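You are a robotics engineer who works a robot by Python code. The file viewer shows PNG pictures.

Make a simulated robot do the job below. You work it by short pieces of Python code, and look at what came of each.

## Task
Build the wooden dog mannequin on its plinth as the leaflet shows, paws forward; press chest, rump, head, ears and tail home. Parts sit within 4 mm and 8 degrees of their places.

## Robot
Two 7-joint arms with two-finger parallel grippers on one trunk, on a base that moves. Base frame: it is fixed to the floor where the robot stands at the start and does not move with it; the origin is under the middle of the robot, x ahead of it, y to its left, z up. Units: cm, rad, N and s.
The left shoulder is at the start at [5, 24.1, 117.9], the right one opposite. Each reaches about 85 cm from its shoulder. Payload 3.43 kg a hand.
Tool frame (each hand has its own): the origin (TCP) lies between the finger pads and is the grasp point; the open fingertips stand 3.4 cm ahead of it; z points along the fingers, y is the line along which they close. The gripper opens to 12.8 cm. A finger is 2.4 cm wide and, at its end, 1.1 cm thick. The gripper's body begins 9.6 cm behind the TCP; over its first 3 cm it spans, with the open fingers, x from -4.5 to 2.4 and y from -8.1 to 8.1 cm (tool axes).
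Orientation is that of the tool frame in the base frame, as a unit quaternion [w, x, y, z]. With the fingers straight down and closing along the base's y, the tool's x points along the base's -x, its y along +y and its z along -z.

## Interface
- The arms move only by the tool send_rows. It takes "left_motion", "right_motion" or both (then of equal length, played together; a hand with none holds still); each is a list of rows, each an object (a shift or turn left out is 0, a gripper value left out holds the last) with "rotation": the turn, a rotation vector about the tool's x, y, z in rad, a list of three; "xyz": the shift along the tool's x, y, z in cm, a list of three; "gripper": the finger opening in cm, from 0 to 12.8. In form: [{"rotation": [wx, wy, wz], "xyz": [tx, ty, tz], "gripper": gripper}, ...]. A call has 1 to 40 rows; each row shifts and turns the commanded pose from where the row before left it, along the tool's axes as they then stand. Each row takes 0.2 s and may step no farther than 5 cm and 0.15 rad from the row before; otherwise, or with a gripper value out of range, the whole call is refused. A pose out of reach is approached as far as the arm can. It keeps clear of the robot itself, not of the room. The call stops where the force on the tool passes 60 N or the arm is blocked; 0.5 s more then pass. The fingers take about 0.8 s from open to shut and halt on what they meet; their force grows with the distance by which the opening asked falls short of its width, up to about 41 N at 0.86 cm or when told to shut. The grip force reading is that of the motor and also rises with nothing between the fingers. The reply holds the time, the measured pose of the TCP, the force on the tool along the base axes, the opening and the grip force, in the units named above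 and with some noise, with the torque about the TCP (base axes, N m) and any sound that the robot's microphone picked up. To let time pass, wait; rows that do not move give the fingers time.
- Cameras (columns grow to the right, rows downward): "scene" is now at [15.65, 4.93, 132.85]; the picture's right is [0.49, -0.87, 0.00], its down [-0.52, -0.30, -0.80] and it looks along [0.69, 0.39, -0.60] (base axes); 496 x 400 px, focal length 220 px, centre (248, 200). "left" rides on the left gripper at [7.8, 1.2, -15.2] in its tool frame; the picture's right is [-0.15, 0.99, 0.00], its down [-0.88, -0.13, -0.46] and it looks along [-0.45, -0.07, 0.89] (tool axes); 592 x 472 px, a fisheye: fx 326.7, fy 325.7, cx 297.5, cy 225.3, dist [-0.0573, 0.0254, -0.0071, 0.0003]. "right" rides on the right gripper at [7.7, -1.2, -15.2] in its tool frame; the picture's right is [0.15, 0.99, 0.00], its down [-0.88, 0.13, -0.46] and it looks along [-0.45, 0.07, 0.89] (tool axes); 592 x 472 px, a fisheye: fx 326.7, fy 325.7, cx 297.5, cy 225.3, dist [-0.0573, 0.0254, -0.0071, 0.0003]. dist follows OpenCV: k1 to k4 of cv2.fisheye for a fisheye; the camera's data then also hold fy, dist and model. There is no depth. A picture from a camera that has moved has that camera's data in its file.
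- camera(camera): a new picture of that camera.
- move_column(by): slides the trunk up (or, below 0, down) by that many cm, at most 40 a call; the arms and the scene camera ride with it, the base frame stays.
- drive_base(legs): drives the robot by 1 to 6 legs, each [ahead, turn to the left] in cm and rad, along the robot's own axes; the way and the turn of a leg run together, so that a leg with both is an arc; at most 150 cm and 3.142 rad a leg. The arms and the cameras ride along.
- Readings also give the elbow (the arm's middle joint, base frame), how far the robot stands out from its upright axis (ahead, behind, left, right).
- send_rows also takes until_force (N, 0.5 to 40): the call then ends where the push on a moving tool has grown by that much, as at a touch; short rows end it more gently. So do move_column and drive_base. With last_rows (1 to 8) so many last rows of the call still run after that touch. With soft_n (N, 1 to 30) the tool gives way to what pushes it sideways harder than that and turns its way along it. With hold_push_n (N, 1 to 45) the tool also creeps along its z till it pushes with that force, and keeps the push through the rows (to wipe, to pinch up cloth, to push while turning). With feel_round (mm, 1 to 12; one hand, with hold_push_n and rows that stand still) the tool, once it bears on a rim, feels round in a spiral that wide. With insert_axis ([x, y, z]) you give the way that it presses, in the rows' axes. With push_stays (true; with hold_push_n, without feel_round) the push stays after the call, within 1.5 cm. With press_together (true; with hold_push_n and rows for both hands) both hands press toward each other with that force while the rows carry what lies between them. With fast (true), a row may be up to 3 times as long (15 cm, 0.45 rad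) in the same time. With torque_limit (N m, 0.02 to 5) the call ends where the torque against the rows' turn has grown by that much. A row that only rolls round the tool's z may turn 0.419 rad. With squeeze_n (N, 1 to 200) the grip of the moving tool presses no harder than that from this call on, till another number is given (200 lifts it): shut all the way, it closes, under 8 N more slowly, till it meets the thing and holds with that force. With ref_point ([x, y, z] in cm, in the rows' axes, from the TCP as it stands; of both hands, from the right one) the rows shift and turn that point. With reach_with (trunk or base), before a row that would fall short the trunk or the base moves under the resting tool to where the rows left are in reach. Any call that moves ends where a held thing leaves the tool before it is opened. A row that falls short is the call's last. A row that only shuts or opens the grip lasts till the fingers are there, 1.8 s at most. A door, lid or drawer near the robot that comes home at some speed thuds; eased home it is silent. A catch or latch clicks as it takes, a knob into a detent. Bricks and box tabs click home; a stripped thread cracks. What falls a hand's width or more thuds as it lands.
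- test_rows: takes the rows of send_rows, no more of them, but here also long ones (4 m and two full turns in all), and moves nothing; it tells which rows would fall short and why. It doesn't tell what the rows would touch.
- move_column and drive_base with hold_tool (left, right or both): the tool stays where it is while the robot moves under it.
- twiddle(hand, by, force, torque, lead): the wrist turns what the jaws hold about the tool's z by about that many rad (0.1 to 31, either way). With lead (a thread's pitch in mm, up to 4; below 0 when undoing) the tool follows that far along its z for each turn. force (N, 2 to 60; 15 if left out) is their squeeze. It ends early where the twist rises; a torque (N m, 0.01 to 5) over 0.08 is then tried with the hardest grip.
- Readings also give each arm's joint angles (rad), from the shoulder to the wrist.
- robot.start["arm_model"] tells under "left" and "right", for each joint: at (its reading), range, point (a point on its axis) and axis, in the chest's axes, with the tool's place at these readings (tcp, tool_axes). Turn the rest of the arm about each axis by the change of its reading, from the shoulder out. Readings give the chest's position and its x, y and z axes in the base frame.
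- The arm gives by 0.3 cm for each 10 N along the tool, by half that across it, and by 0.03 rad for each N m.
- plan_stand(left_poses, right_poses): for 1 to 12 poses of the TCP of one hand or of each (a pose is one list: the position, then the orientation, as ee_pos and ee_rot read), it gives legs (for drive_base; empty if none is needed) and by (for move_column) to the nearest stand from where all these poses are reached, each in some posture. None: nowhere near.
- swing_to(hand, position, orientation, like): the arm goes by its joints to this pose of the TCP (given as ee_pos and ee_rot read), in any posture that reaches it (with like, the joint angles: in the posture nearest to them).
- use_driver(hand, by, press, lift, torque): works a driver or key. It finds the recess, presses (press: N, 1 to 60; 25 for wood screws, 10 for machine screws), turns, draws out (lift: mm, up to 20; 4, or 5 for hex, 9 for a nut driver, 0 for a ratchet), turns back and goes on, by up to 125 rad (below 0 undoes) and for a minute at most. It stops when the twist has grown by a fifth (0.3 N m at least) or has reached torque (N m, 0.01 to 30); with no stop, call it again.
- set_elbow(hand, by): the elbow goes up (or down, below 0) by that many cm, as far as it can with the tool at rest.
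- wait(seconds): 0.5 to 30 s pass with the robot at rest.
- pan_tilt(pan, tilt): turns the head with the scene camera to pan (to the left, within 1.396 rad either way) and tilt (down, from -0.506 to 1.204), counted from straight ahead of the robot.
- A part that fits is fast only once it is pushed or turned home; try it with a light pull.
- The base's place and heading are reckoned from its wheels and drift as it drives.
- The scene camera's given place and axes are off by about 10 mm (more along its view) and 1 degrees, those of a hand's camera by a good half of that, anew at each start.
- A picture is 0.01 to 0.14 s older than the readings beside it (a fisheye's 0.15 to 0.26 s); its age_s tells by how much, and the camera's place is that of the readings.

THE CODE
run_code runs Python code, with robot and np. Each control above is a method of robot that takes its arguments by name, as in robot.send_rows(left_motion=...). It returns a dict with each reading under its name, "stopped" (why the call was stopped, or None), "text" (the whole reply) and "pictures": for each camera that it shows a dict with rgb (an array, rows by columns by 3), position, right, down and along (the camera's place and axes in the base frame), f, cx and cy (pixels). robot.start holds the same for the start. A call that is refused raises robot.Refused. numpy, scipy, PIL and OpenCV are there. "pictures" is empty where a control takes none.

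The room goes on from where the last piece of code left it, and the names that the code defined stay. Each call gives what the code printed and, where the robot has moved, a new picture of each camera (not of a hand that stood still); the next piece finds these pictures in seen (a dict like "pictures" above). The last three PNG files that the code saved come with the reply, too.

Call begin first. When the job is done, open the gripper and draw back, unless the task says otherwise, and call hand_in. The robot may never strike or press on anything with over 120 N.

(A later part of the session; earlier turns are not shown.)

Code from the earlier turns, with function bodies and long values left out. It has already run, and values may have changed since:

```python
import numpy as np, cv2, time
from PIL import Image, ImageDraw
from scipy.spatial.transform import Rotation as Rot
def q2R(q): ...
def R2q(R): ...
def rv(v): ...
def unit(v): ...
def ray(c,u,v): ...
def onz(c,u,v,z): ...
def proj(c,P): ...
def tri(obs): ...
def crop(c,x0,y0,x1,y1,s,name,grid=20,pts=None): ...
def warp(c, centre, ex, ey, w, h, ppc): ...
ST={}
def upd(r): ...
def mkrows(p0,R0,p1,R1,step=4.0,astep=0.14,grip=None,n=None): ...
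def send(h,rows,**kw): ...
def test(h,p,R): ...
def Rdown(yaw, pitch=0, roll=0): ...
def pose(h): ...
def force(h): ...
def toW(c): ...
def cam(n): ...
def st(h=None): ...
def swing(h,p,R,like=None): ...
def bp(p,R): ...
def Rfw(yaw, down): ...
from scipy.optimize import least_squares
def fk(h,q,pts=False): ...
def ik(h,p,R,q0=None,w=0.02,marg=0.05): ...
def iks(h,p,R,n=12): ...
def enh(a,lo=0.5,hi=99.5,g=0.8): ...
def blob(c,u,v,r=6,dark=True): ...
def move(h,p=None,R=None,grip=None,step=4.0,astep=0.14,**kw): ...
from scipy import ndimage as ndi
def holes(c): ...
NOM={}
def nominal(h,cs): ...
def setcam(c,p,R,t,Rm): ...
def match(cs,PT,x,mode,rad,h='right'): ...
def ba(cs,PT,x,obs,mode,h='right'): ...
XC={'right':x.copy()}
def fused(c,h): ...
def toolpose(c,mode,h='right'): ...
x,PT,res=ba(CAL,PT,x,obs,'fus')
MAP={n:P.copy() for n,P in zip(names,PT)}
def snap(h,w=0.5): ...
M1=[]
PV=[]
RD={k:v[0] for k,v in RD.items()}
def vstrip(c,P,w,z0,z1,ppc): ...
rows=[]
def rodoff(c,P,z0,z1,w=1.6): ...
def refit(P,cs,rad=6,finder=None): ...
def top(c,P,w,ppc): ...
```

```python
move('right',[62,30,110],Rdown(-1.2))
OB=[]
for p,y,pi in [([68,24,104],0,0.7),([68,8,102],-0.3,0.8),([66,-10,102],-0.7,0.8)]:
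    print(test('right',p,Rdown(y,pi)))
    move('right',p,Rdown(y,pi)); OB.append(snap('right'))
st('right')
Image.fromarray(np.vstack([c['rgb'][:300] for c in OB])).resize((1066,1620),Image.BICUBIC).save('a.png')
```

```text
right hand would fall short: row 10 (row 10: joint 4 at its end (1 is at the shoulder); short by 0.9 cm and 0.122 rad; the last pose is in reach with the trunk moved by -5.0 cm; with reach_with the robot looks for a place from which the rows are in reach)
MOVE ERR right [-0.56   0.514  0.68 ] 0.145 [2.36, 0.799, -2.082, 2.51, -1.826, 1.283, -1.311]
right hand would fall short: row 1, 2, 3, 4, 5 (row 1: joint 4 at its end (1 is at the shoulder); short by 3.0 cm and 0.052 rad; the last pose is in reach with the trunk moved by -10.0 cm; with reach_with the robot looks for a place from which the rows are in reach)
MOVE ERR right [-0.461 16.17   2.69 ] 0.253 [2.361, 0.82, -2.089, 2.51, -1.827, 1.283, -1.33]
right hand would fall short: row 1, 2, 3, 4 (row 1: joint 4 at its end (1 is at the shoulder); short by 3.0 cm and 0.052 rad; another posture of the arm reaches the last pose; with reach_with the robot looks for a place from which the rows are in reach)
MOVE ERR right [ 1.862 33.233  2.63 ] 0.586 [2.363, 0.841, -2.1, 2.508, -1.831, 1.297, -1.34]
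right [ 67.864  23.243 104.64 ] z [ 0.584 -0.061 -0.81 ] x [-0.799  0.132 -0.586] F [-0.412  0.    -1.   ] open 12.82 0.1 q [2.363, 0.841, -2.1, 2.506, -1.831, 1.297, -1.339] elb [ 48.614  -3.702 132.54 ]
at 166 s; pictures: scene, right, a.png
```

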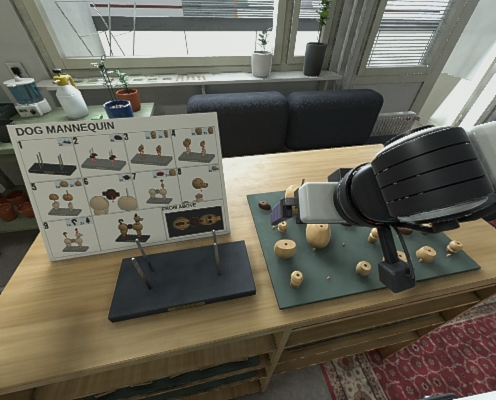

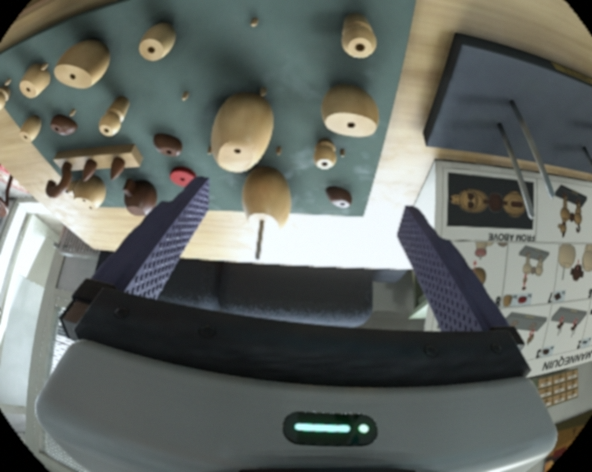

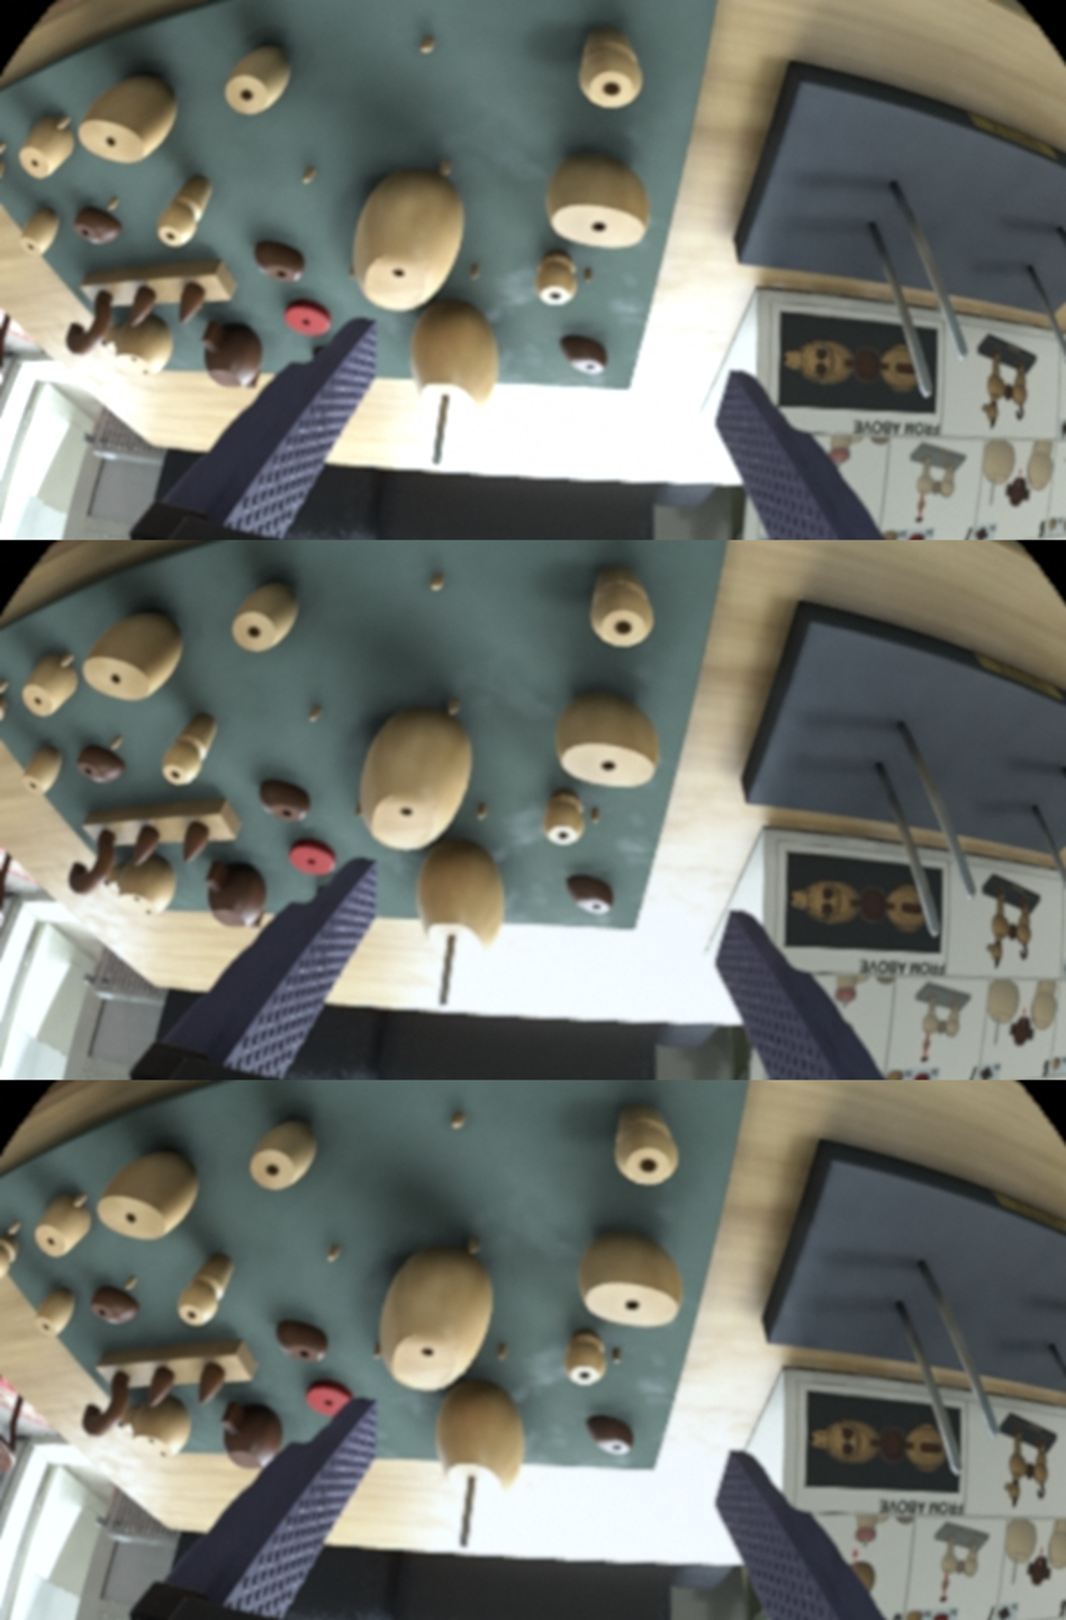

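```python
class Abort(Exception): pass
def move(h,p=None,R=None,grip=None,step=4.0,astep=0.14,check=True,**kw):
    p0,R0=pose(h)
    if p is None:p=p0
    if R is None:R=R0
    p=np.array(p,float)
    rows=mkrows(p0,R0,p,R,step,astep,grip)
    if check:
        t=robot.test_rows(**{h+'_motion':mkrows(p0,R0,p,R,4,0.14)[:40]})['text']
        if 'fall short' in t: raise Abort(t)
    for i in range(0,len(rows),40):
        r=send(h,rows[i:i+40],**kw)
        if r['stopped']:break
    p1,R1=pose(h); e=np.linalg.norm(p1-p); a=np.linalg.norm(Rot.from_matrix(R1.T@R).as_rotvec())
    if (e>0.7 or a>0.04) and not r['stopped']: print('MOVE ERR',h,p1-p,round(a,3),ST[h+'_joint angles'])
    return r
def grip(h,w,**kw):
    return send(h,[{'gripper':float(w)}],**kw)
def rel(h,d,w=(0,0,0),step=4.0,astep=0.14,R=None,**kw):
    # relative move in W axes from the commanded pose
    p0,R0=pose(h)
    if R is not None: R0=R
    return send(h,mkrows(p0,R0,p0+np.array(d,float),rv(w)@R0,step,astep),**kw)
move('right',[72,22,106],Rdown(0,0.3))
move('right',[66.6,21,98],Rdown(0))
grip('right',0,squeeze_n=10); st('right')
c=snap('right'); print(c['P']); FC=c
crop(c,200,120,400,340,5,'a.png',pts=proj(c,[c['P']+c['R']@np.array(a) for a in [(0,0,0),(1.2,0,3.4),(-1.2,0,3.4),(1.2,1.1,3.4),(1.2,-1.1,3.4)]]))
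T=[]
for k in ['shinB','thighB','hockB','upA','shinA','thighA','neck','hockA','upB']:
    T.append(enh(vstrip(OB[0],MAP[k],6,87.5,95.5,40)[0]))
Image.fromarray(np.vstack([np.hstack(T[:5]),np.hstack(T[4:])])).save('b.png')
```

```text
right [66.288 20.731 97.93 ] z [ 0.003  0.006 -1.   ] x [-1.    -0.004 -0.003] F [-0.146  0.243  0.1  ] open 4.76 0.2 q [2.168, 0.86, -2.143, 2.103, -1.288, 1.297, -2.066] elb [ 50.903  -4.068 128.87 ]
[66.414 20.733 98.021]
at 175 s; pictures: scene, right, a.png, b.png
```

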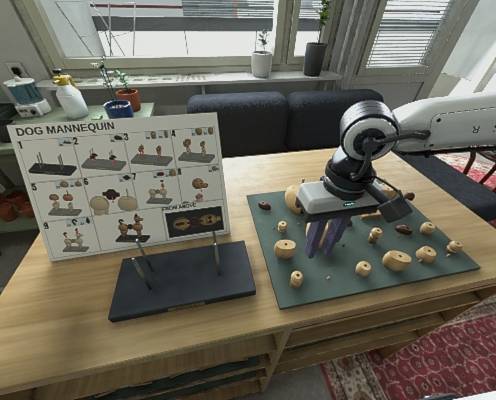

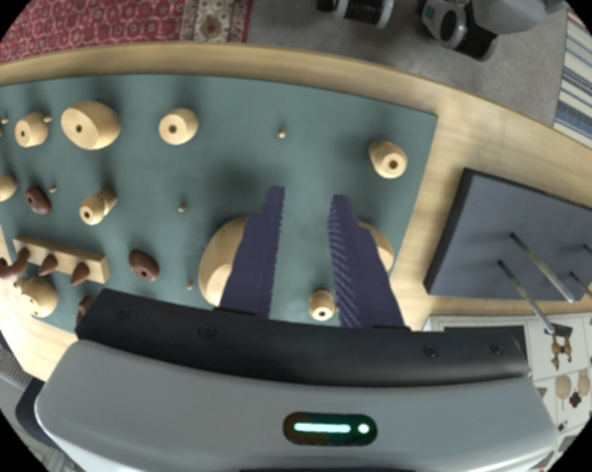

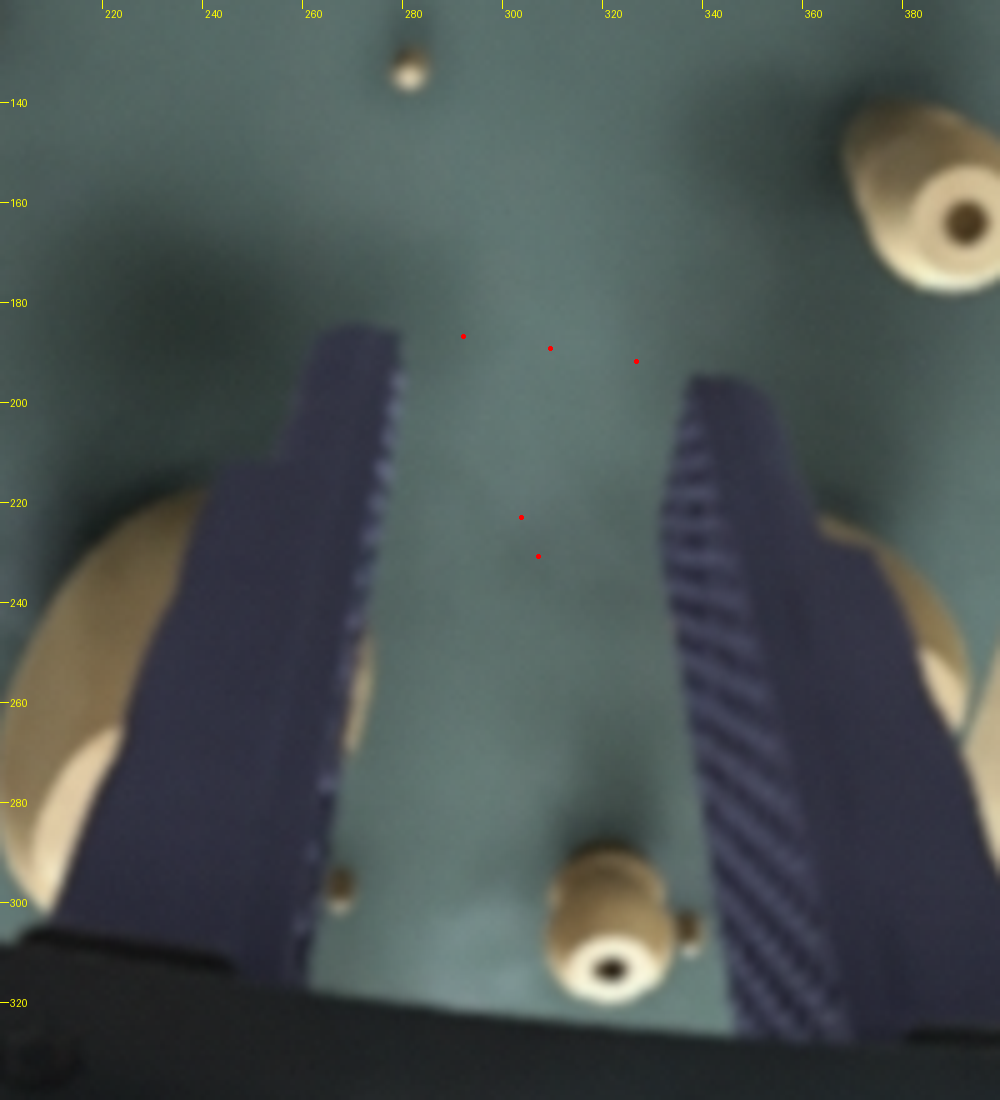

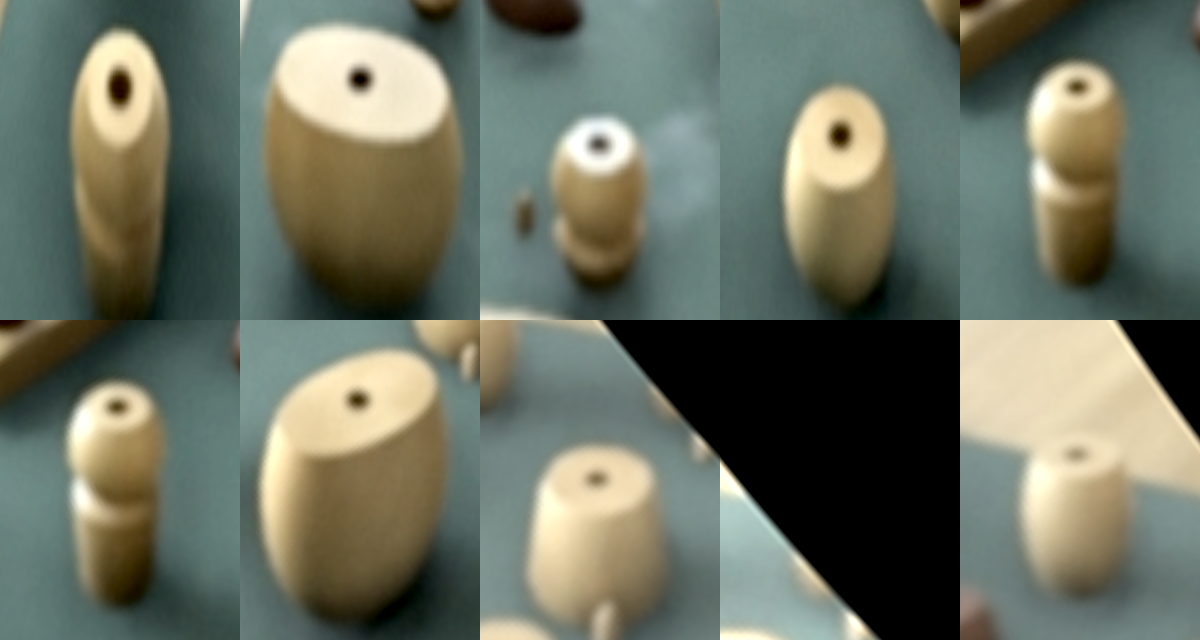

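```python
upd(robot.wait(seconds=1.0)); grip('right',0); st('right')
c=snap('right'); FC=c
crop(c,240,150,380,340,6,'a.png',pts=proj(c,[c['P']+c['R']@np.array(a) for a in [(0,0,0),(1.2,0,3.4),(-1.2,0,3.4),(1.2,1.1,3.4),(1.2,-1.1,3.4),(1.2,0,0),(1.2,0,-4)]]))
rel('right',[0,0,-4.3])
r=rel('right',[0,0,-2.5],step=0.15,until_force=2.0); st('right'); print(r['text'][:200])
c=snap('right'); print(c['P'],force('right'))
rel('right',[0,0,3]); st('right')
```

```text
right [66.288 20.731 97.93 ] z [ 0.003  0.006 -1.   ] x [-1.    -0.004 -0.003] F [ 0.873 -0.218  0.1  ] open 0.0 3.5 q [2.168, 0.86, -2.143, 2.103, -1.288, 1.297, -2.066] elb [ 50.903  -4.068 128.87 ]
STOPPED stopped in row 11 (right hand): the force on the tool changed by as much as was asked; the commanded pose now lies on the row's line, as far along as the tool got
right [66.509 20.748 92.21 ] z [ 0.001  0.006 -1.   ] x [-1.    -0.004 -0.001] F [ 0.509 -0.437  0.3  ] open 0.0 4.2 q [2.0, 0.857, -2.154, 2.101, -1.449, 1.216, -2.018] elb [ 52.793  -3.933 125.87 ]
time_s: 181.3
left_ee_pos: [38.24, 102.1, 122.0]
left_ee_rot: [-0.04, 0.937, 0.115, 0.328]
left_force: [0.0, 0.6, -0.6]
left_moment: [-0.03, 0.01, -0.01]
left_opening: 12.8
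left_gripper_force: 0.1
lef
[66.503 20.748 92.332] [ 0.34   0.121 -0.1  ]
right [66.307 20.849 95.32 ] z [ 0.003  0.006 -1.   ] x [-1.    -0.004 -0.003] F [-0.388  0.097  0.1  ] open 0.0 3.9 q [2.054, 0.873, -2.11, 2.112, -1.382, 1.279, -2.03] elb [ 51.602  -4.367 127.05 ]
at 182 s; pictures: scene, right, a.png
```

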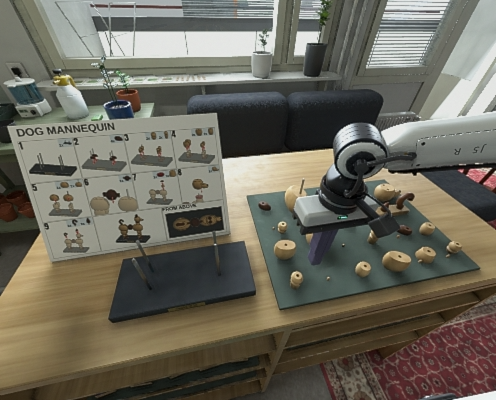

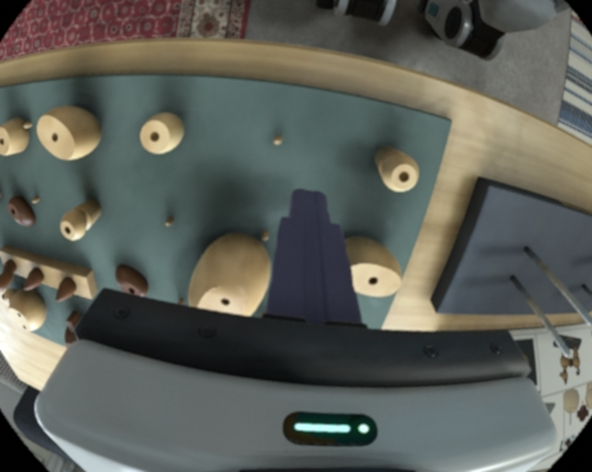

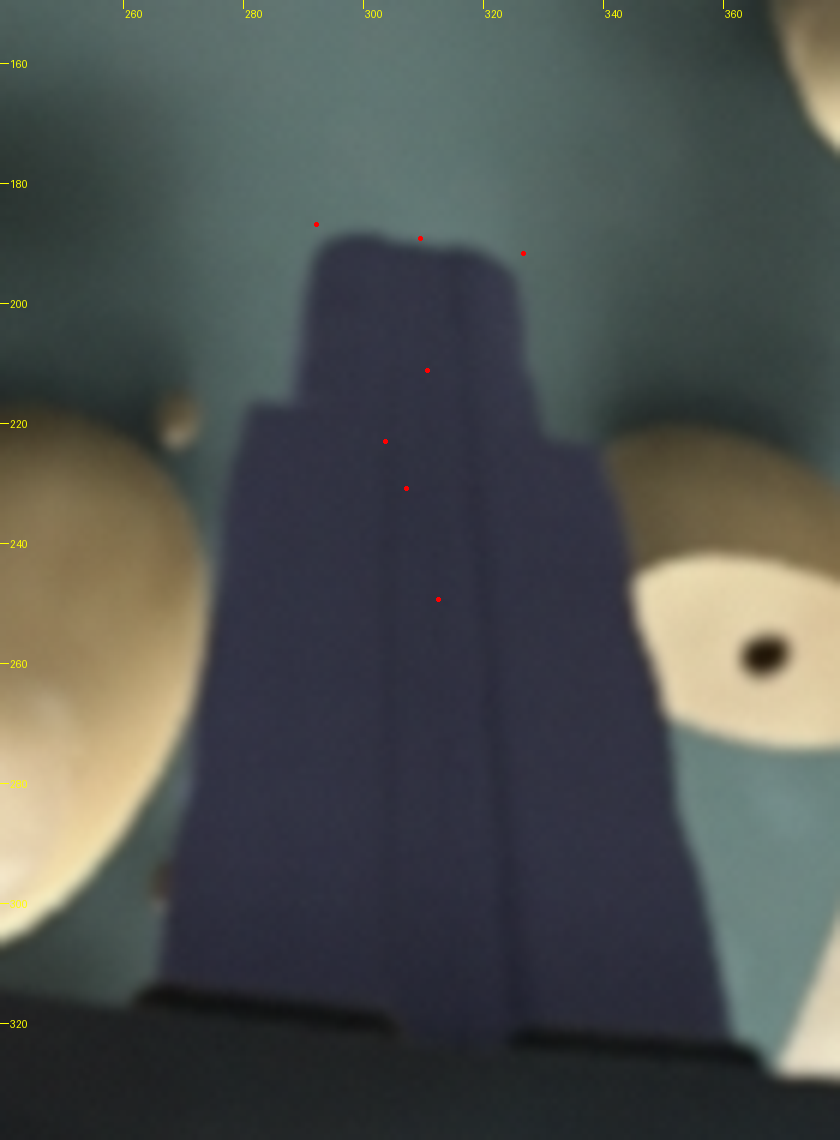

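```python
def fingermask(c,uv,m=0.3):
    # True if pixel is hidden by own fingers or body
    o=c['open']/2
    for sg in(-1,1):
        pts=[c['P']+c['R']@np.array([x,sg*y,z]) for x in(-1.2-m,1.2+m) for y,z in((o-m,3.4+m),(o+1.1+m,3.4+m),(o-m,-9),(o+2.6,-9),(o+1.9,-0.5))]
        hull=cv2.convexHull(proj(c,pts).astype(np.float32))
        if cv2.pointPolygonTest(hull,(float(uv[0]),float(uv[1])),False)>=0: return True
    return uv[1]>305 or uv[1]<8 or uv[0]<12 or uv[0]>580
def holeat(c,P,srch=0.6,rad=0.48,ppc=40,nrm=None,ch=0):
    # dark spot near P in the horizontal plane; gives the 3D point in that plane
    w=2*(srch+rad+0.3)
    a=warp(c,P,[1,0,0],[0,1,0],w,w,ppc)[...,ch].astype(float); n=a.shape[0]
    xs=(np.arange(n)+.5)/ppc-w/2; X,Y=np.meshgrid(xs,xs)
    L=ndi.gaussian_laplace(np.log(a+10),0.2*ppc); L[np.hypot(X,Y)>srch]=-9
    i=np.unravel_index(L.argmax(),L.shape); x,y=X[i],Y[i]
    for it in range(4):
        r=np.hypot(X-x,Y-y); m=r<rad; ring=(r>rad-0.06)&(r<rad+0.06)
        co=np.linalg.lstsq(np.c_[np.ones(ring.sum()),X[ring],Y[ring]],a[ring],rcond=None)[0]
        b=a/(co[0]+co[1]*X+co[2]*Y); lo=b[m].min()
        wg=np.clip(lo+0.7*(1-lo)-b,0,None)*m
        if wg.sum()<=0: return None,0
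        x,y=(wg*X).sum()/wg.sum(),(wg*Y).sum()/wg.sum()
    return np.array(P)+[x,y,0],1-lo
def refit2(P,cs,srch=0.7,minel=0.75,**kw):
    P=np.array(P,float)
    for it in range(3):
        ob=[]
        for c in cs:
            uv=proj(c,P)[0]; d=unit(c['position']-P)
            if fingermask(c,uv) or d[2]<minel: continue
            Q,s_=holeat(c,P,srch,**kw)
            if s_>0.25: ob.append((c,*proj(c,Q)[0]))
        if len(ob)<2: return P,len(ob),0
        P,res=tri(ob); srch=0.3
        e=np.linalg.norm(res,axis=1)
        if len(ob)>3 and e.max()>1.5: P,res=tri([o for o,x_ in zip(ob,e) if x_<e.max()])
    return P,len(ob),np.std(res)
for k,(i,P) in dict(paw1=(4,(88.05,26.9)),paw2=(2,(89.9,6.8)),paw3=(2,(77.5,6.66)),paw4=(2,(71.2,-8.4))).items():
    uv=proj(M1[i],[*P,89.5])[0]; P=onz(M1[i],*uv,90.5); MAP[k],n,e=refit2(P,M1+PV[:1]); print(k,MAP[k],n,e)
for k,(i,P) in dict(earh1=(2,(78+(570-221)/38,-4-(876-570)/38)),earh2=(2,(78+(570-312)/38,-4-(871-570)/38))).items():
    uv=proj(M1[i],[*P,89.5])[0]; P=onz(M1[i],*uv,93.3); MAP[k],n,e=refit2(P,M1,minel=0.65); print(k,MAP[k],n,e)
for k in ['hockA','hockB','shinA','shinB','upA','upB','thighA','thighB','neck','collar','rump']:
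    P,n,e=refit2(MAP[k],M1+PV,0.3); print(k,P,n,round(e,2),P-MAP[k]); MAP[k]=P
```

```text
paw1 [87.787 26.681 90.442] 4 0.5521265706339443
paw2 [89.589  6.636 90.472] 3 0.34156502553198664
paw3 [77.509  6.554 90.425] 7 0.3830596479369121
paw4 [71.347 -8.105 90.462] 6 0.35227435646413746
earh1 [ 85.902 -10.46   93.104] 2 0.082915619758885
earh2 [ 83.789 -10.306  93.208] 3 0.20615528128088303
hockA [ 63.962 -14.784  92.016] 2 0.13 [0.022 0.044 0.055]
hockB [77.889 24.152 91.743] 10 0.55 [ 0.004 -0.003  0.011]
shinA [70.276  2.748 93.243] 9 0.41 [ 0.004  0.001 -0.003]
shinB [63.039 26.23  93.231] 11 0.58 [ 0.019 -0.004  0.001]
upA [62.88  10.636 92.034] 6 0.5 [-0.031 -0.002  0.001]
upB [ 70.158 -12.835  92.035] 4 0.36 [ 0.003 -0.039 -0.048]
thighA [62.816  2.795 93.371] 6 0.5 [-0.006 -0.     0.009]
thighB [70.499 26.165 93.42 ] 10 0.53 [ 0.002 -0.024 -0.004]
neck [63.698 -6.844 91.429] 6 0.35 [-0.012  0.     0.014]
collar [83.898  5.859 89.778] 4 0.43 [-0.059 -0.008  0.127]
rump [73.442 16.276 94.039] 8 0.49 [-0.03  -0.015  0.035]
at 182 s; pictures: none, as the robot has not moved
```

```python
ZM=88.8
OBS={}
for k,r_ in dict(hockA=1.3,hockB=1.3,shinA=1.3,shinB=1.3,upA=1.45,upB=1.45,thighA=2.6,thighB=2.6,neck=1.8,collar=1.8).items(): OBS[k]=[(MAP[k][0],MAP[k][1],r_,MAP[k][2])]
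OBS['rump']=[(73.3,16.2,2.9,94.1),(75.3,15.5,2.9,94.1)]
OBS['chest']=[(84.3,16.8,2.8,95.5),(87.8,16.8,2.8,95.5),(85.2,16.9,0.4,101.5)]
OBS['waist']=[(87,-2.2,2.5,93.5),(83.8,-2.5,0.7,92.5),(90,-2,0.7,92.5)]
OBS['head']=[(84.8,-11,2.8,93.3),(84.8,-15,1.3,91.5)]
OBS['rack']=[(78.7,v_,1.6,90.5) for v_ in np.arange(-0.3,-13.5,-1)]
OBS['ear1']=[(78.7,-1.5,1,94)];OBS['ear2']=[(78.7,-6.5,1,94)];OBS['tail']=[(78.7,-11.5,1,97),(78.7,-13.5,1.3,97)]
for k in RD: OBS['rod'+k]=[(RD[k][0],RD[k][1],0.3,101.3)]
def handpts(o):
    P=[]
    for sg in(-1,1):
        for z in np.r_[3.4,np.arange(3,-9.7,-0.7)]:
            t=1.1 if z>0.3 else 1.65+(0.3-z)*0.06
            for x in(-1.2,-0.6,0,0.6,1.2):
                for y in(o/2,o/2+t/2,o/2+t): P.append((x,sg*y,z))
    for x in np.arange(-4.5,2.5,0.69):
        for y in np.arange(-8.1,8.2,0.81): P.append((x,y,-9.6))
    for x in(5.5,8,10.5):
        for y in(-4,-1.4,1.2): P.append((x,y,-14))
    return np.array(P)
def clear(p,R,o,skip=()):
    P=np.array(p)+handpts(o)@R.T; out=[]
    for k,L in OBS.items():
        if k in skip: continue
        d=min(np.min(np.maximum(np.hypot(P[:,0]-u,P[:,1]-v)-r_,P[:,2]-z)) for u,v,r_,z in L); out.append((round(float(d),2),k))
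    m=(P[:,1]>37)&(P[:,1]<80)&(P[:,2]<115)
    if m.any(): out.append((round(float(np.min((P[m]-[78.6,58,88.5])@np.array([-0.885,0,0.465]))),2),'leaflet'))
    return sorted(out)[:3]
CT=NOM['right'][0]+XC['right'][:3]
def camabove(P,yaw,z,back=0):
    R=Rdown(yaw); p=np.array([P[0],P[1],0])-R@(CT+[back,0,0]); p[2]=z; return p,R
def silh(c,P,w=7,ppc=40,thr=0.5,show=None):
    a=warp(c,P,[0,-1,0],[-1,0,0],w,w,ppc).astype(float); n=a.shape[0]
    f=(a[...,0]-a[...,1])/(a.sum(2)/3+15); f=ndi.gaussian_filter(f,1.5)
    bg=np.median(np.r_[f[0],f[-1],f[:,0],f[:,-1]]); fg=np.percentile(f[n//2-25:n//2+25,n//2-25:n//2+25],50)
    m=ndi.binary_fill_holes(f>bg+thr*(fg-bg)); lab,_=ndi.label(m); m=lab==lab[n//2,n//2]
    cn=max(cv2.findContours(m.astype(np.uint8),cv2.RETR_EXTERNAL,cv2.CHAIN_APPROX_NONE)[0],key=len)
    m=cv2.fillConvexPoly(np.zeros((n,n),np.uint8),cv2.convexHull(cn),1)>0
    r_,c_=np.nonzero(m); UV=np.c_[P[0]-((r_+.5)/ppc-w/2),P[1]-((c_+.5)/ppc-w/2)]
    ce=UV.mean(0); ev,E=np.linalg.eigh(np.cov(UV.T)); ax=E[:,1]
    im=enh(a); cv2.drawContours(im,[cn],-1,(255,255,0),1)
    l=(UV-ce)@ax; t=(UV-ce)@E[:,0]
    return dict(c=ce,ang=np.arctan2(ax[1],ax[0]),len=l.max()-l.min(),wid=t.max()-t.min(),mid=ce+ax*(l.max()+l.min())/2,im=im)
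grip('right',8,squeeze_n=200); move('right',[68,20,106],Rdown(0))
PW={};T=[]
for k,yaw,z in[('paw4',-0.8,103),('paw3',-0.5,103),('paw2',-1.6,103),('paw1',-2.4,106)]:
    p,R=camabove(MAP[k],yaw,z); print(k,p,clear(p,R,8))
    move('right',np.r_[p[:2],106],R); move('right',p,R); c=snap('right'); M1.append(c)
    s_=silh(c,np.r_[MAP[k][:2],89.5]); PW[k]=s_; T.append(s_['im']); s_['hole']=holeat(c,MAP[k])[0]
    print({a:b for a,b in s_.items() if a!='im'}, 'hole dir',np.arctan2(*(s_['c']-s_['hole'][:2])[::-1]))
    move('right',np.r_[p[:2],106],R)
Image.fromarray(np.hstack(T)).save('a.png')
```

```text
paw4 [ 78.062 -12.938 103.   ] [(2.6, 'tail'), (5.6, 'ear2'), (6.3, 'head')]
{'c': array([71.712, -7.741]), 'ang': np.float64(-2.379017249143347), 'len': np.float64(3.8591830289681406), 'wid': np.float64(2.3770660131147756), 'mid': array([71.71 , -7.743]), 'hole': array([71.321, -8.128, 90.462])} hole dir 0.7811418579803544
paw3 [ 85.353   3.921 103.   ] [(5.1, 'chest'), (5.6, 'ear1'), (6.1, 'waist')]
{'c': array([77.277,  6.046]), 'ang': np.float64(1.0979629377547662), 'len': np.float64(3.780438630898778), 'wid': np.float64(2.375164294711144), 'mid': array([77.284,  6.06 ]), 'hole': array([77.484,  6.518, 90.425])} hole dir -1.9838574549055596
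paw2 [ 90.801  -1.549 103.   ] [(6.0, 'ear1'), (6.1, 'waist'), (6.3, 'head')]
Traceback (most recent call last):
  File "code30", line 51, in <module>
    move('right',np.r_[p[:2],106],R); move('right',p,R); c=snap('right'); M1.append(c)
    ~~~~^^^^^^^^^^^^^^^^^^^^^^^^^^^^
  File "code27", line 11, in move
    if 'fall short' in t: raise Abort(t)
                          ^^^^^^^^^^^^^^
Abort: right hand would fall short: row 7, 8 (row 7: the arm is stretched; short by 0.5 cm and 0.052 rad; no clear posture reaches the last pose from here; it does with the base 10.0 cm ahead and 0.0 to the left; it does with the tool turned by [0.052, -0.262, 0.0] rad about the base axes; with reach_with the robot looks for a place from which the rows are in reach)
at 192 s; pictures: scene, right
```

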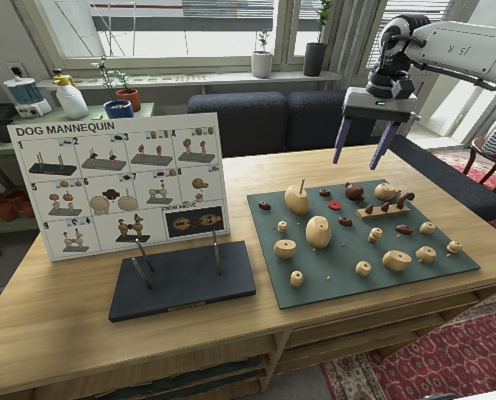

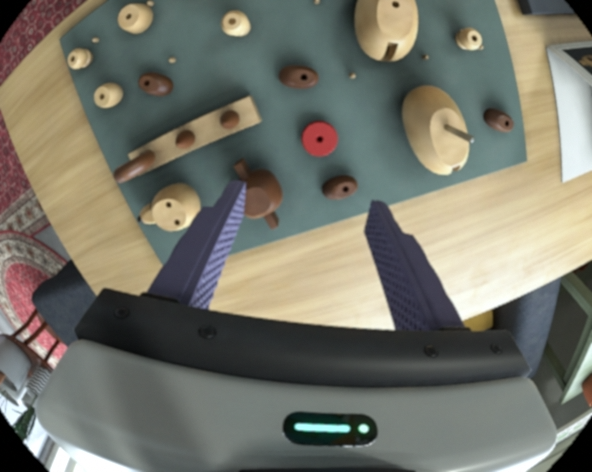

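```python
for k,yaw,z in[('paw2',-2.7,103),('paw1',-2.9,104)]:
    p,R=camabove(MAP[k],yaw,z); print(k,p,clear(p,R,8))
    move('right',np.r_[p[:2],107],R); move('right',p,R); c=snap('right'); M1.append(c)
    s_=silh(c,np.r_[MAP[k][:2],89.5]); PW[k]=s_; T.append(s_['im']); s_['hole']=holeat(c,MAP[k])[0]
    print({a:b for a,b in s_.items() if a!='im'}, 'hole dir',np.arctan2(*(s_['c']-s_['hole'][:2])[::-1]))
    move('right',np.r_[p[:2],107],R)
Image.fromarray(np.hstack(T)).save('a.png'); st('right')
```

```text
paw2 [ 82.844   1.844 103.   ] [(5.6, 'ear1'), (5.6, 'ear2'), (6.1, 'waist')]
{'c': array([89.616,  6.025]), 'ang': np.float64(1.5878996691690608), 'len': np.float64(3.7312961901460744), 'wid': np.float64(2.3633382991255307), 'mid': array([89.616,  6.036]), 'hole': array([89.583,  6.542, 90.472])} hole dir -1.5080371904043224
paw1 [ 80.225  23.324 104.   ] [(2.34, 'chest'), (6.5, 'rump'), (7.18, 'thighB')]
{'c': array([87.599, 26.277]), 'ang': np.float64(0.9944798527846946), 'len': np.float64(3.7939620980743216), 'wid': np.float64(2.3738553059219143), 'mid': array([87.602, 26.281]), 'hole': array([87.847, 26.708, 90.442])} hole dir -2.091997360565217
right [ 80.379  23.413 107.02 ] z [ 0.     0.002 -1.   ] x [0.971 0.239 0.   ] F [ 0.243  0.558 -0.4  ] open 7.97 0.0 q [2.133, 0.508, -2.058, 1.393, -1.059, 1.487, 0.487] elb [ 57.027   4.512 131.97 ]
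at 201 s; pictures: scene, right, a.png
```

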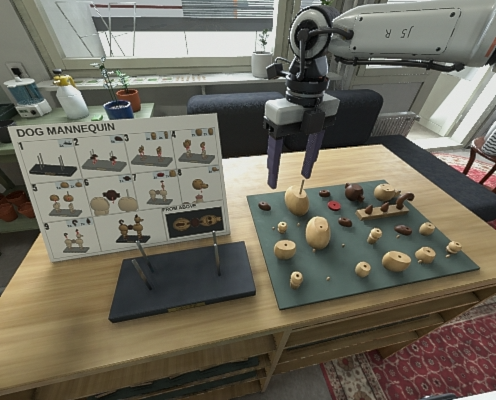

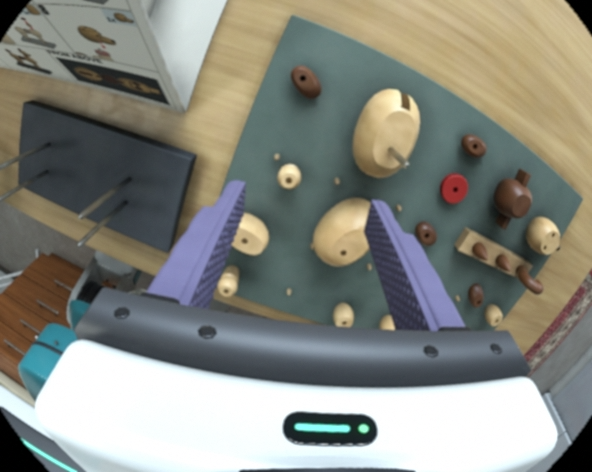

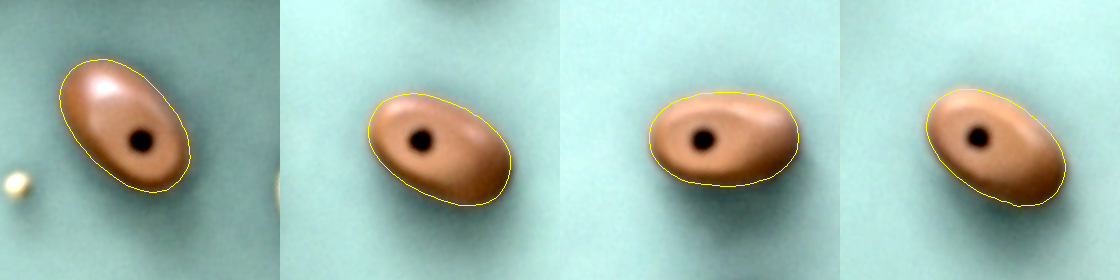

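```python
def rerr(Ra,Rb): return Rot.from_matrix(Rb@Ra.T).as_rotvec()   # W rotation from a to b
def fine(h,p,R,tol=0.035,atol=0.004,n=4,axes=(1,1,1),verb=False,**kw):
    p=np.array(p,float)
    for i in range(n+1):
        c=snap(h); e=(p-c['P'])*np.array(axes); w=rerr(c['R'],R)
        if verb: print('  fine',e,w)
        if (np.abs(e[:2]).max()<tol and abs(e[2])<2*tol and np.abs(w).max()<atol) or i==n: break
        r=rel(h,e,w if np.abs(w).max()>=atol/2 else (0,0,0),step=1.0,**kw)
        if r['stopped']: c=snap(h); break
    c['err']=(p-c['P'],rerr(c['R'],R)); return c
def intool(c,P): return c['R'].T@(np.array(P)-c['P'])
def show(c,name='a.png',s=5,box=(220,130,400,320),pts=None):
    crop(c,*box,s,name,pts=None if pts is None else proj(c,pts))
HEAD={'paw4':0.763,'paw3':-2.044,'paw2':-1.554,'paw1':-2.147}
for k in HEAD: OBS[k]=[(*(PW[k]['mid']+sg*0.7*np.array([np.cos(HEAD[k]),np.sin(HEAD[k])])),1.2,90.5) for sg in(-1,1)]
for j,(u_,v_) in enumerate([(78.8,26.0),(78.8,19.1),(78.8,11.2),(70.5,18.4),(70.5,10.7),(70.4,-5.0),(62.9,18.6),(63,-4.7),(63,-12.4)]): OBS['peg%d'%j]=[(u_,v_,0.3,89.8)]
k='paw3'; R=Rdown(HEAD[k]+np.pi/2); G=np.r_[PW[k]['mid'],ZM+0.3+3.4]
print(clear(G,R,5.2,[k]))
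move('right',[76,12,108],Rdown(-1.6)); move('right',G+[0,0,12],R,grip=5.2); move('right',G+[0,0,3],R)
c=fine('right',G+[0,0,2.2],R,verb=True); print(holeat(c,MAP[k]),PW[k]['hole'])
show(c,pts=[MAP[k],G+[0,0,-3.0]])
```

```text
[(1.28, 'peg2'), (1.64, 'rack'), (2.61, 'shinA')]
  fine [ 0.168  0.038 -0.815] [0.003 0.    0.003]
  fine [-0.004 -0.114 -0.078] [0.003 0.001 0.002]
  fine [ 0.004 -0.027 -0.008] [-0.006  0.003 -0.006]
  fine [-0.073  0.055  0.003] [0.003 0.002 0.003]
  fine [ 0.052 -0.016 -0.044] [0.003 0.002 0.003]
(array([77.536,  6.55 , 90.425]), np.float64(0.8892659124621642)) [77.484  6.518 90.425]
at 211 s; pictures: scene, right, a.png
```

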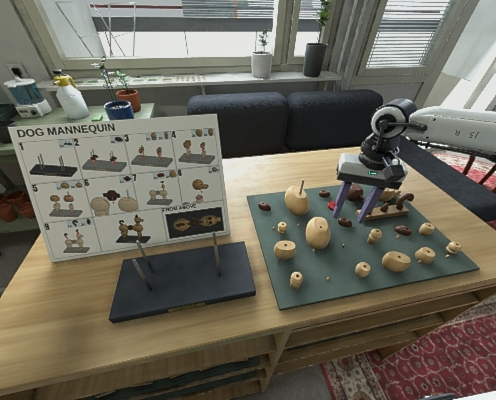

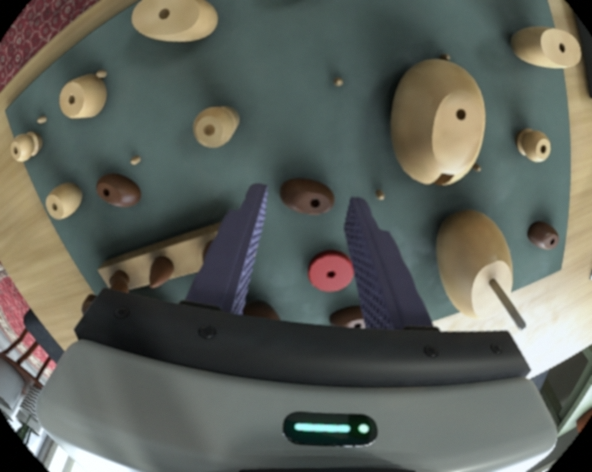

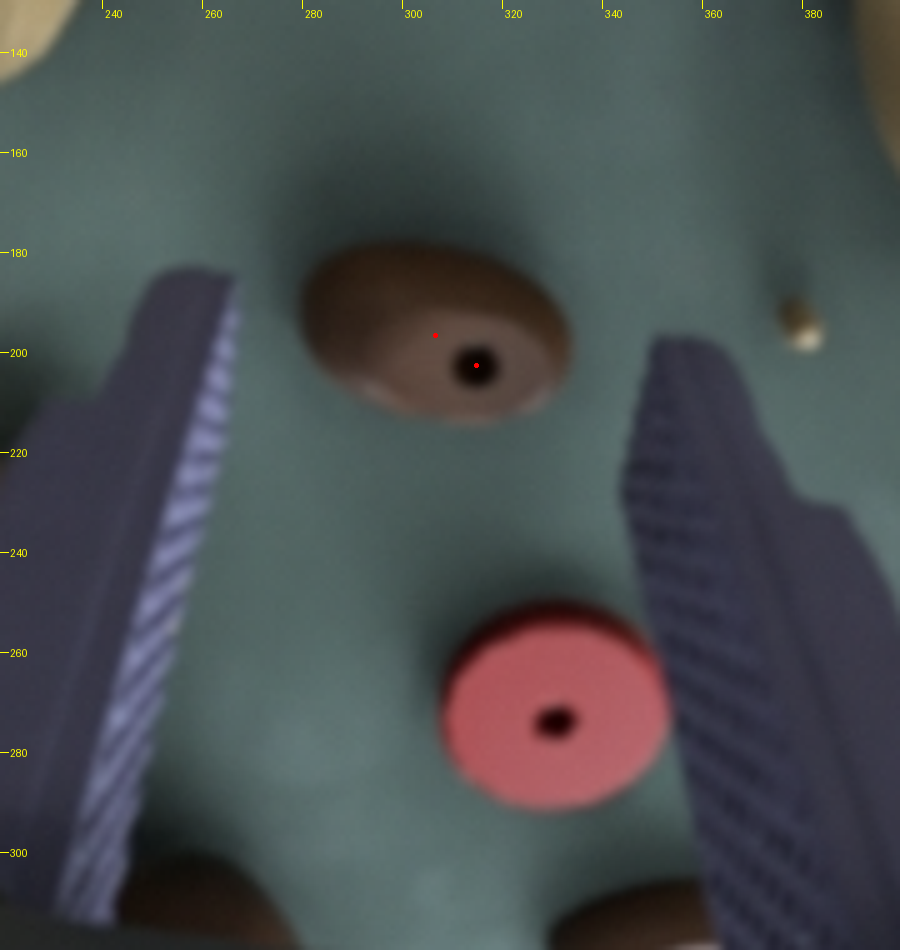

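```python
def close(h,sq=10):
    r=grip(h,0,squeeze_n=sq); o=ST[h+'_opening']
    for i in range(4):
        upd(robot.wait(seconds=0.6))
        if abs(ST[h+'_opening']-o)<0.03: break
        o=ST[h+'_opening']
    print('closed',ST[h+'_opening'],ST[h+'_gripper_force'],'F',force(h))
G[2]=ZM+0.18+3.4
rel('right',[0,0,G[2]-c['P'][2]],step=0.5,until_force=4)
c=fine('right',G,R,n=1,tol=0.06,atol=0.01); print(c['err']); h0=intool(c,holeat(c,MAP[k])[0]); print('hole in tool before',h0)
close('right',10)
c1=snap('right'); h1=intool(c1,holeat(c1,MAP[k])[0]); print('after',h1,c1['P'])
rel('right',[0,0,3],step=0.5); c2=snap('right'); h2=intool(c2,holeat(c2,c2['P']+c2['R']@h1)[0]); print('lifted',h2,force('right'))
Image.fromarray(np.hstack([np.array(crop(a,255,165,365,265,4,None)) for a in(c,c1,c2)])).save('a.png')
```

```text
(array([ 0.114,  0.016, -0.085]), array([0.002, 0.002, 0.002]))
hole in tool before [-0.056  0.592  2.039]
closed 3.74 9.7 F [0.267 0.243 1.3  ]
after [-0.097  0.522  2.105] [77.201  6.085 92.531]
lifted [-0.099  0.518  2.105] [-0.    -0.412  0.5  ]
at 218 s; pictures: scene, right, a.png
```

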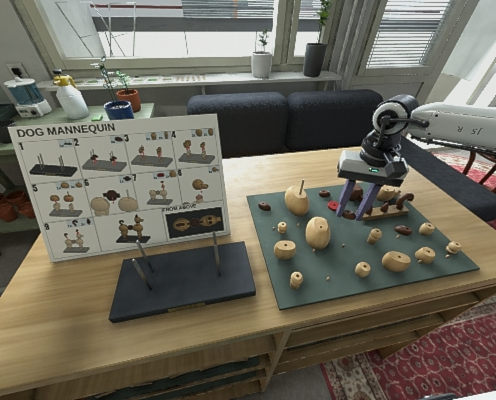

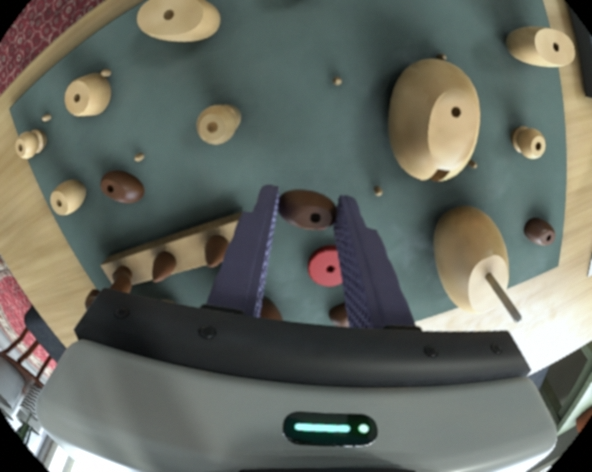

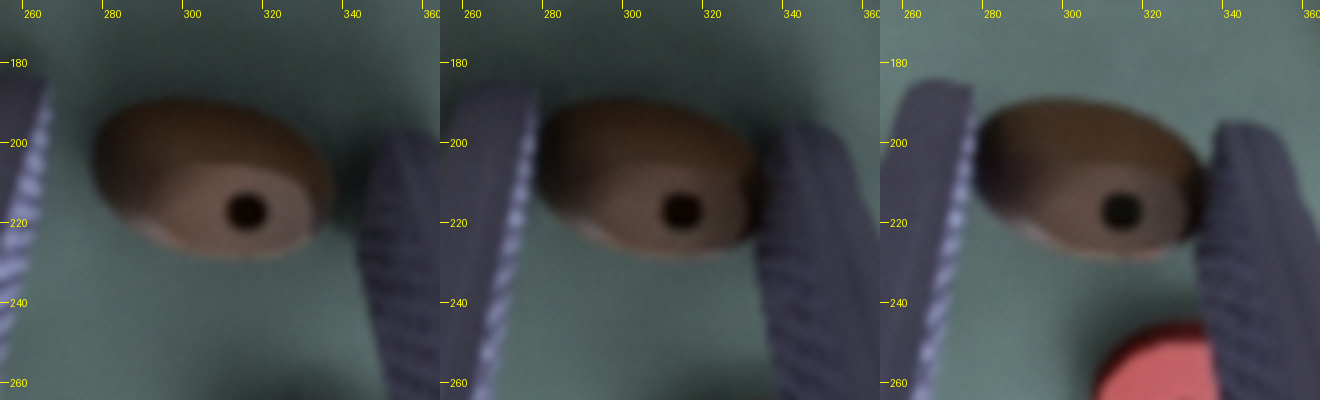

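```python
H=np.array([-0.075,0.52,2.07]); HB=1.63; OBS.pop(k)
def rodcheck(c,z0=91,z1=93.5,keys=None,verb=True):
    A=[];b=[]
    for kk in (keys or RD):
        if any(fingermask(c,uv) for uv in proj(c,[np.r_[RD[kk][:2],z0],np.r_[RD[kk][:2],z1]])): continue
        o=rodoff(c,RD[kk],z0,z1)
        if o:
            if verb: print('   rod',kk,round(o[0],3),o[1],o[2],round(o[3],2))
            A.append(o[1][:2]);b.append(o[0])
    if len(A)>=2:
        A=np.array(A);return np.linalg.solve(A.T@A+0.02*np.eye(2),A.T@np.array(b))
rod='FF'; R=Rdown(0)
Tg=np.r_[RD[rod][:2],101.25+0.8]-R@(H+[0,0,HB])
move('right',np.r_[G[:2],109],R); move('right',np.r_[Tg[:2],109],R); move('right',Tg,R,step=1.5)
c=fine('right',Tg,R,verb=True,atol=0.008,n=3); print(rodcheck(c))
print('hole',intool(c,holeat(c,c['P']+c['R']@H)[0]))
show(c,box=(230,80,390,260),s=6,pts=[np.r_[RD[rod][:2],z] for z in(90.3,93,96,99,101.2)])
```

```text
fine [-0.061  0.015  0.241] [-0.004  0.001 -0.002]
  fine [ 0.007 -0.124 -0.107] [ 0.004 -0.002 -0.002]
  fine [0.038 0.037 0.037] [ 0.004 -0.002 -0.002]
  fine [-0.107 -0.012  0.002] [-0.002  0.009 -0.002]
   rod FN 0.092 [ 0.369 -0.929  0.   ] 0.6 0.36
   rod FF 0.08 [ 0.236 -0.972  0.   ] 0.6 0.38
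   rod HN 0.006 [ 0.96  -0.281  0.   ] 0.54 0.59
   rod HF 0.053 [ 0.88  -0.476  0.   ] 0.54 0.59
[-0.006 -0.092]
hole [-0.089  0.506  2.07 ]
at 226 s; pictures: scene, right, a.png
```

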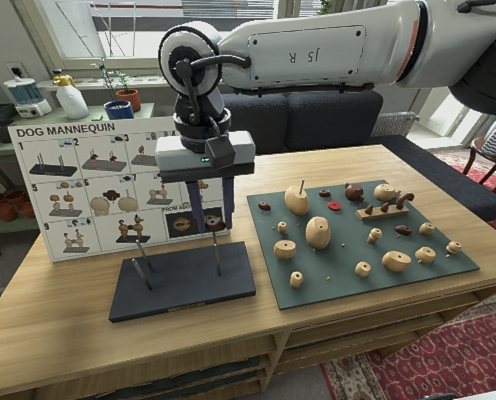

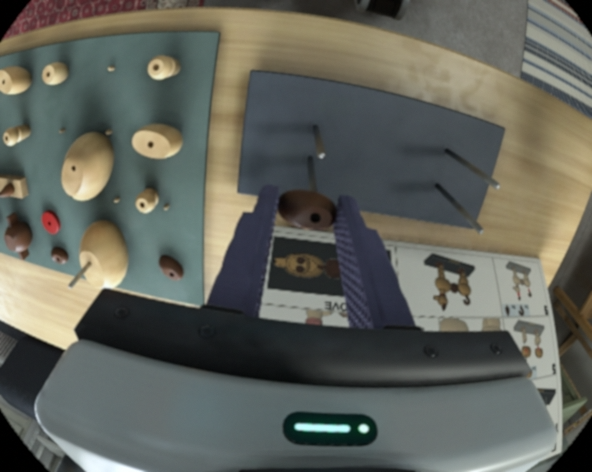

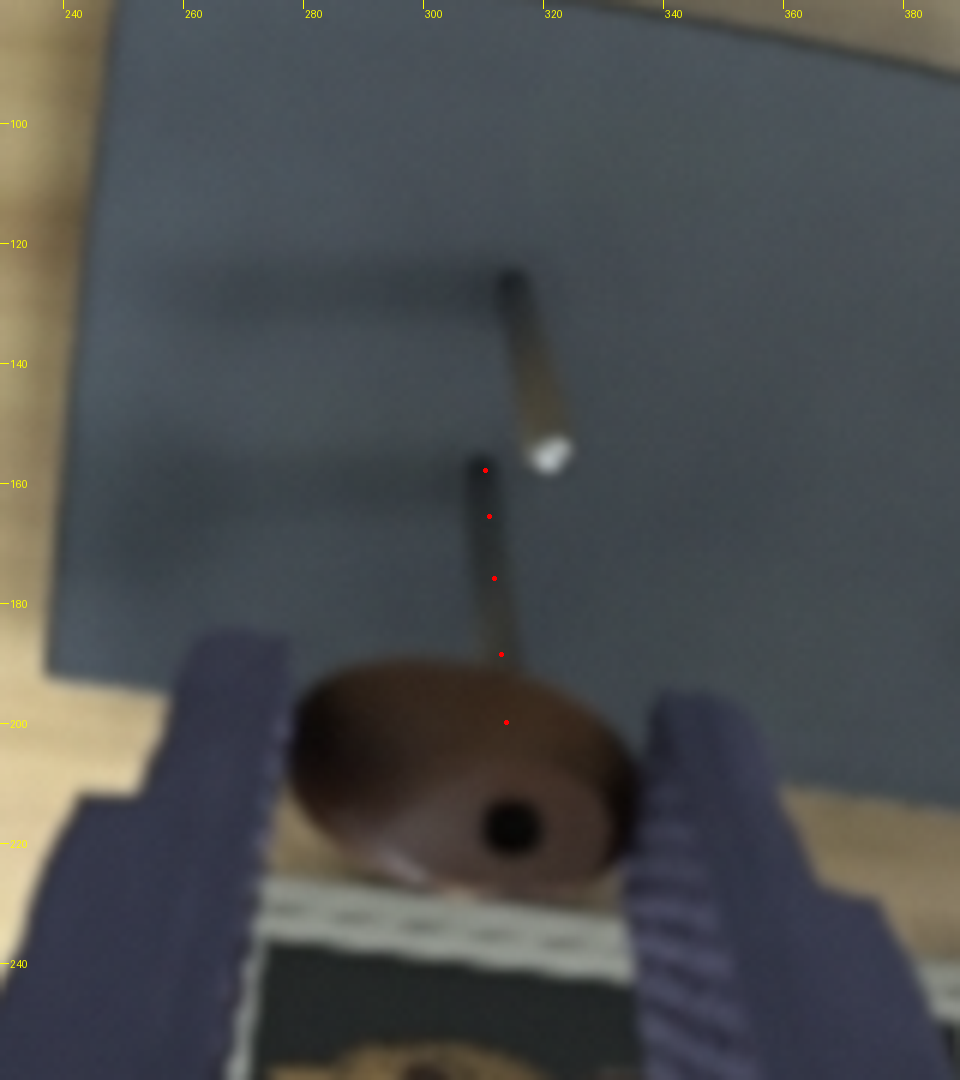

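```python
def align(h,Pw,Pt,tol=0.05,n=5,vis=None,gain=0.8,verb=True):
    # bring the tool point Pt over the W point Pw (xy and z)
    for i in range(n+1):
        c=snap(h); e=np.array(Pw)-(c['P']+c['R']@Pt); d=None
        if vis is not None:
            d=vis(c)
            if d is not None and np.linalg.norm(d)<0.4: e[:2]+=0.7*d
        if verb: print('  align',e,d)
        if (np.linalg.norm(e[:2])<tol and abs(e[2])<0.25) or i==n: break
        if abs(e[2])<0.15: e[2]=0
        r=rel(h,e*gain,step=1.0)
    c['e']=e; return c
def fm(h,t=1.0):
    upd(robot.wait(seconds=t)); return force(h)
Pt=H+[0,0,HB]
c=align('right',np.r_[RD[rod][:2],101.25+0.4],Pt,vis=lambda c:rodcheck(c,verb=False))
F0=fm('right'); print(F0)
r=rel('right',[0,0,-2.0],step=0.12,until_force=2.5); c=snap('right',1.0); print(c['P']+c['R']@Pt,force('right'),ST['right_moment'])
print('hole',intool(c,holeat(c,c['P']+c['R']@H)[0]))
show(c,box=(250,130,370,250),s=7,pts=[np.r_[RD[rod][:2],z] for z in(90.3,93,96,99,101.2)])
```

```text
align [-0.136 -0.081 -0.397] [ 0.    -0.107]
  align [-0.014  0.056 -0.104] [-0.044  0.01 ]
  align [-0.002  0.064 -0.104] [-0.033  0.022]
  align [ 0.06  -0.088 -0.078] [-0.037 -0.017]
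  align [-0.052 -0.062 -0.125] [ 0.007 -0.078]
  align [-0.     0.047 -0.065] [-0.08  -0.061]
[-0.218 -0.461  0.   ]
[71.056 41.582 99.576] [-0.024  0.728  0.5  ] [0.03, -0.03, -0.02]
hole [-0.118  0.497  2.07 ]
at 237 s; pictures: scene, right, a.png
```

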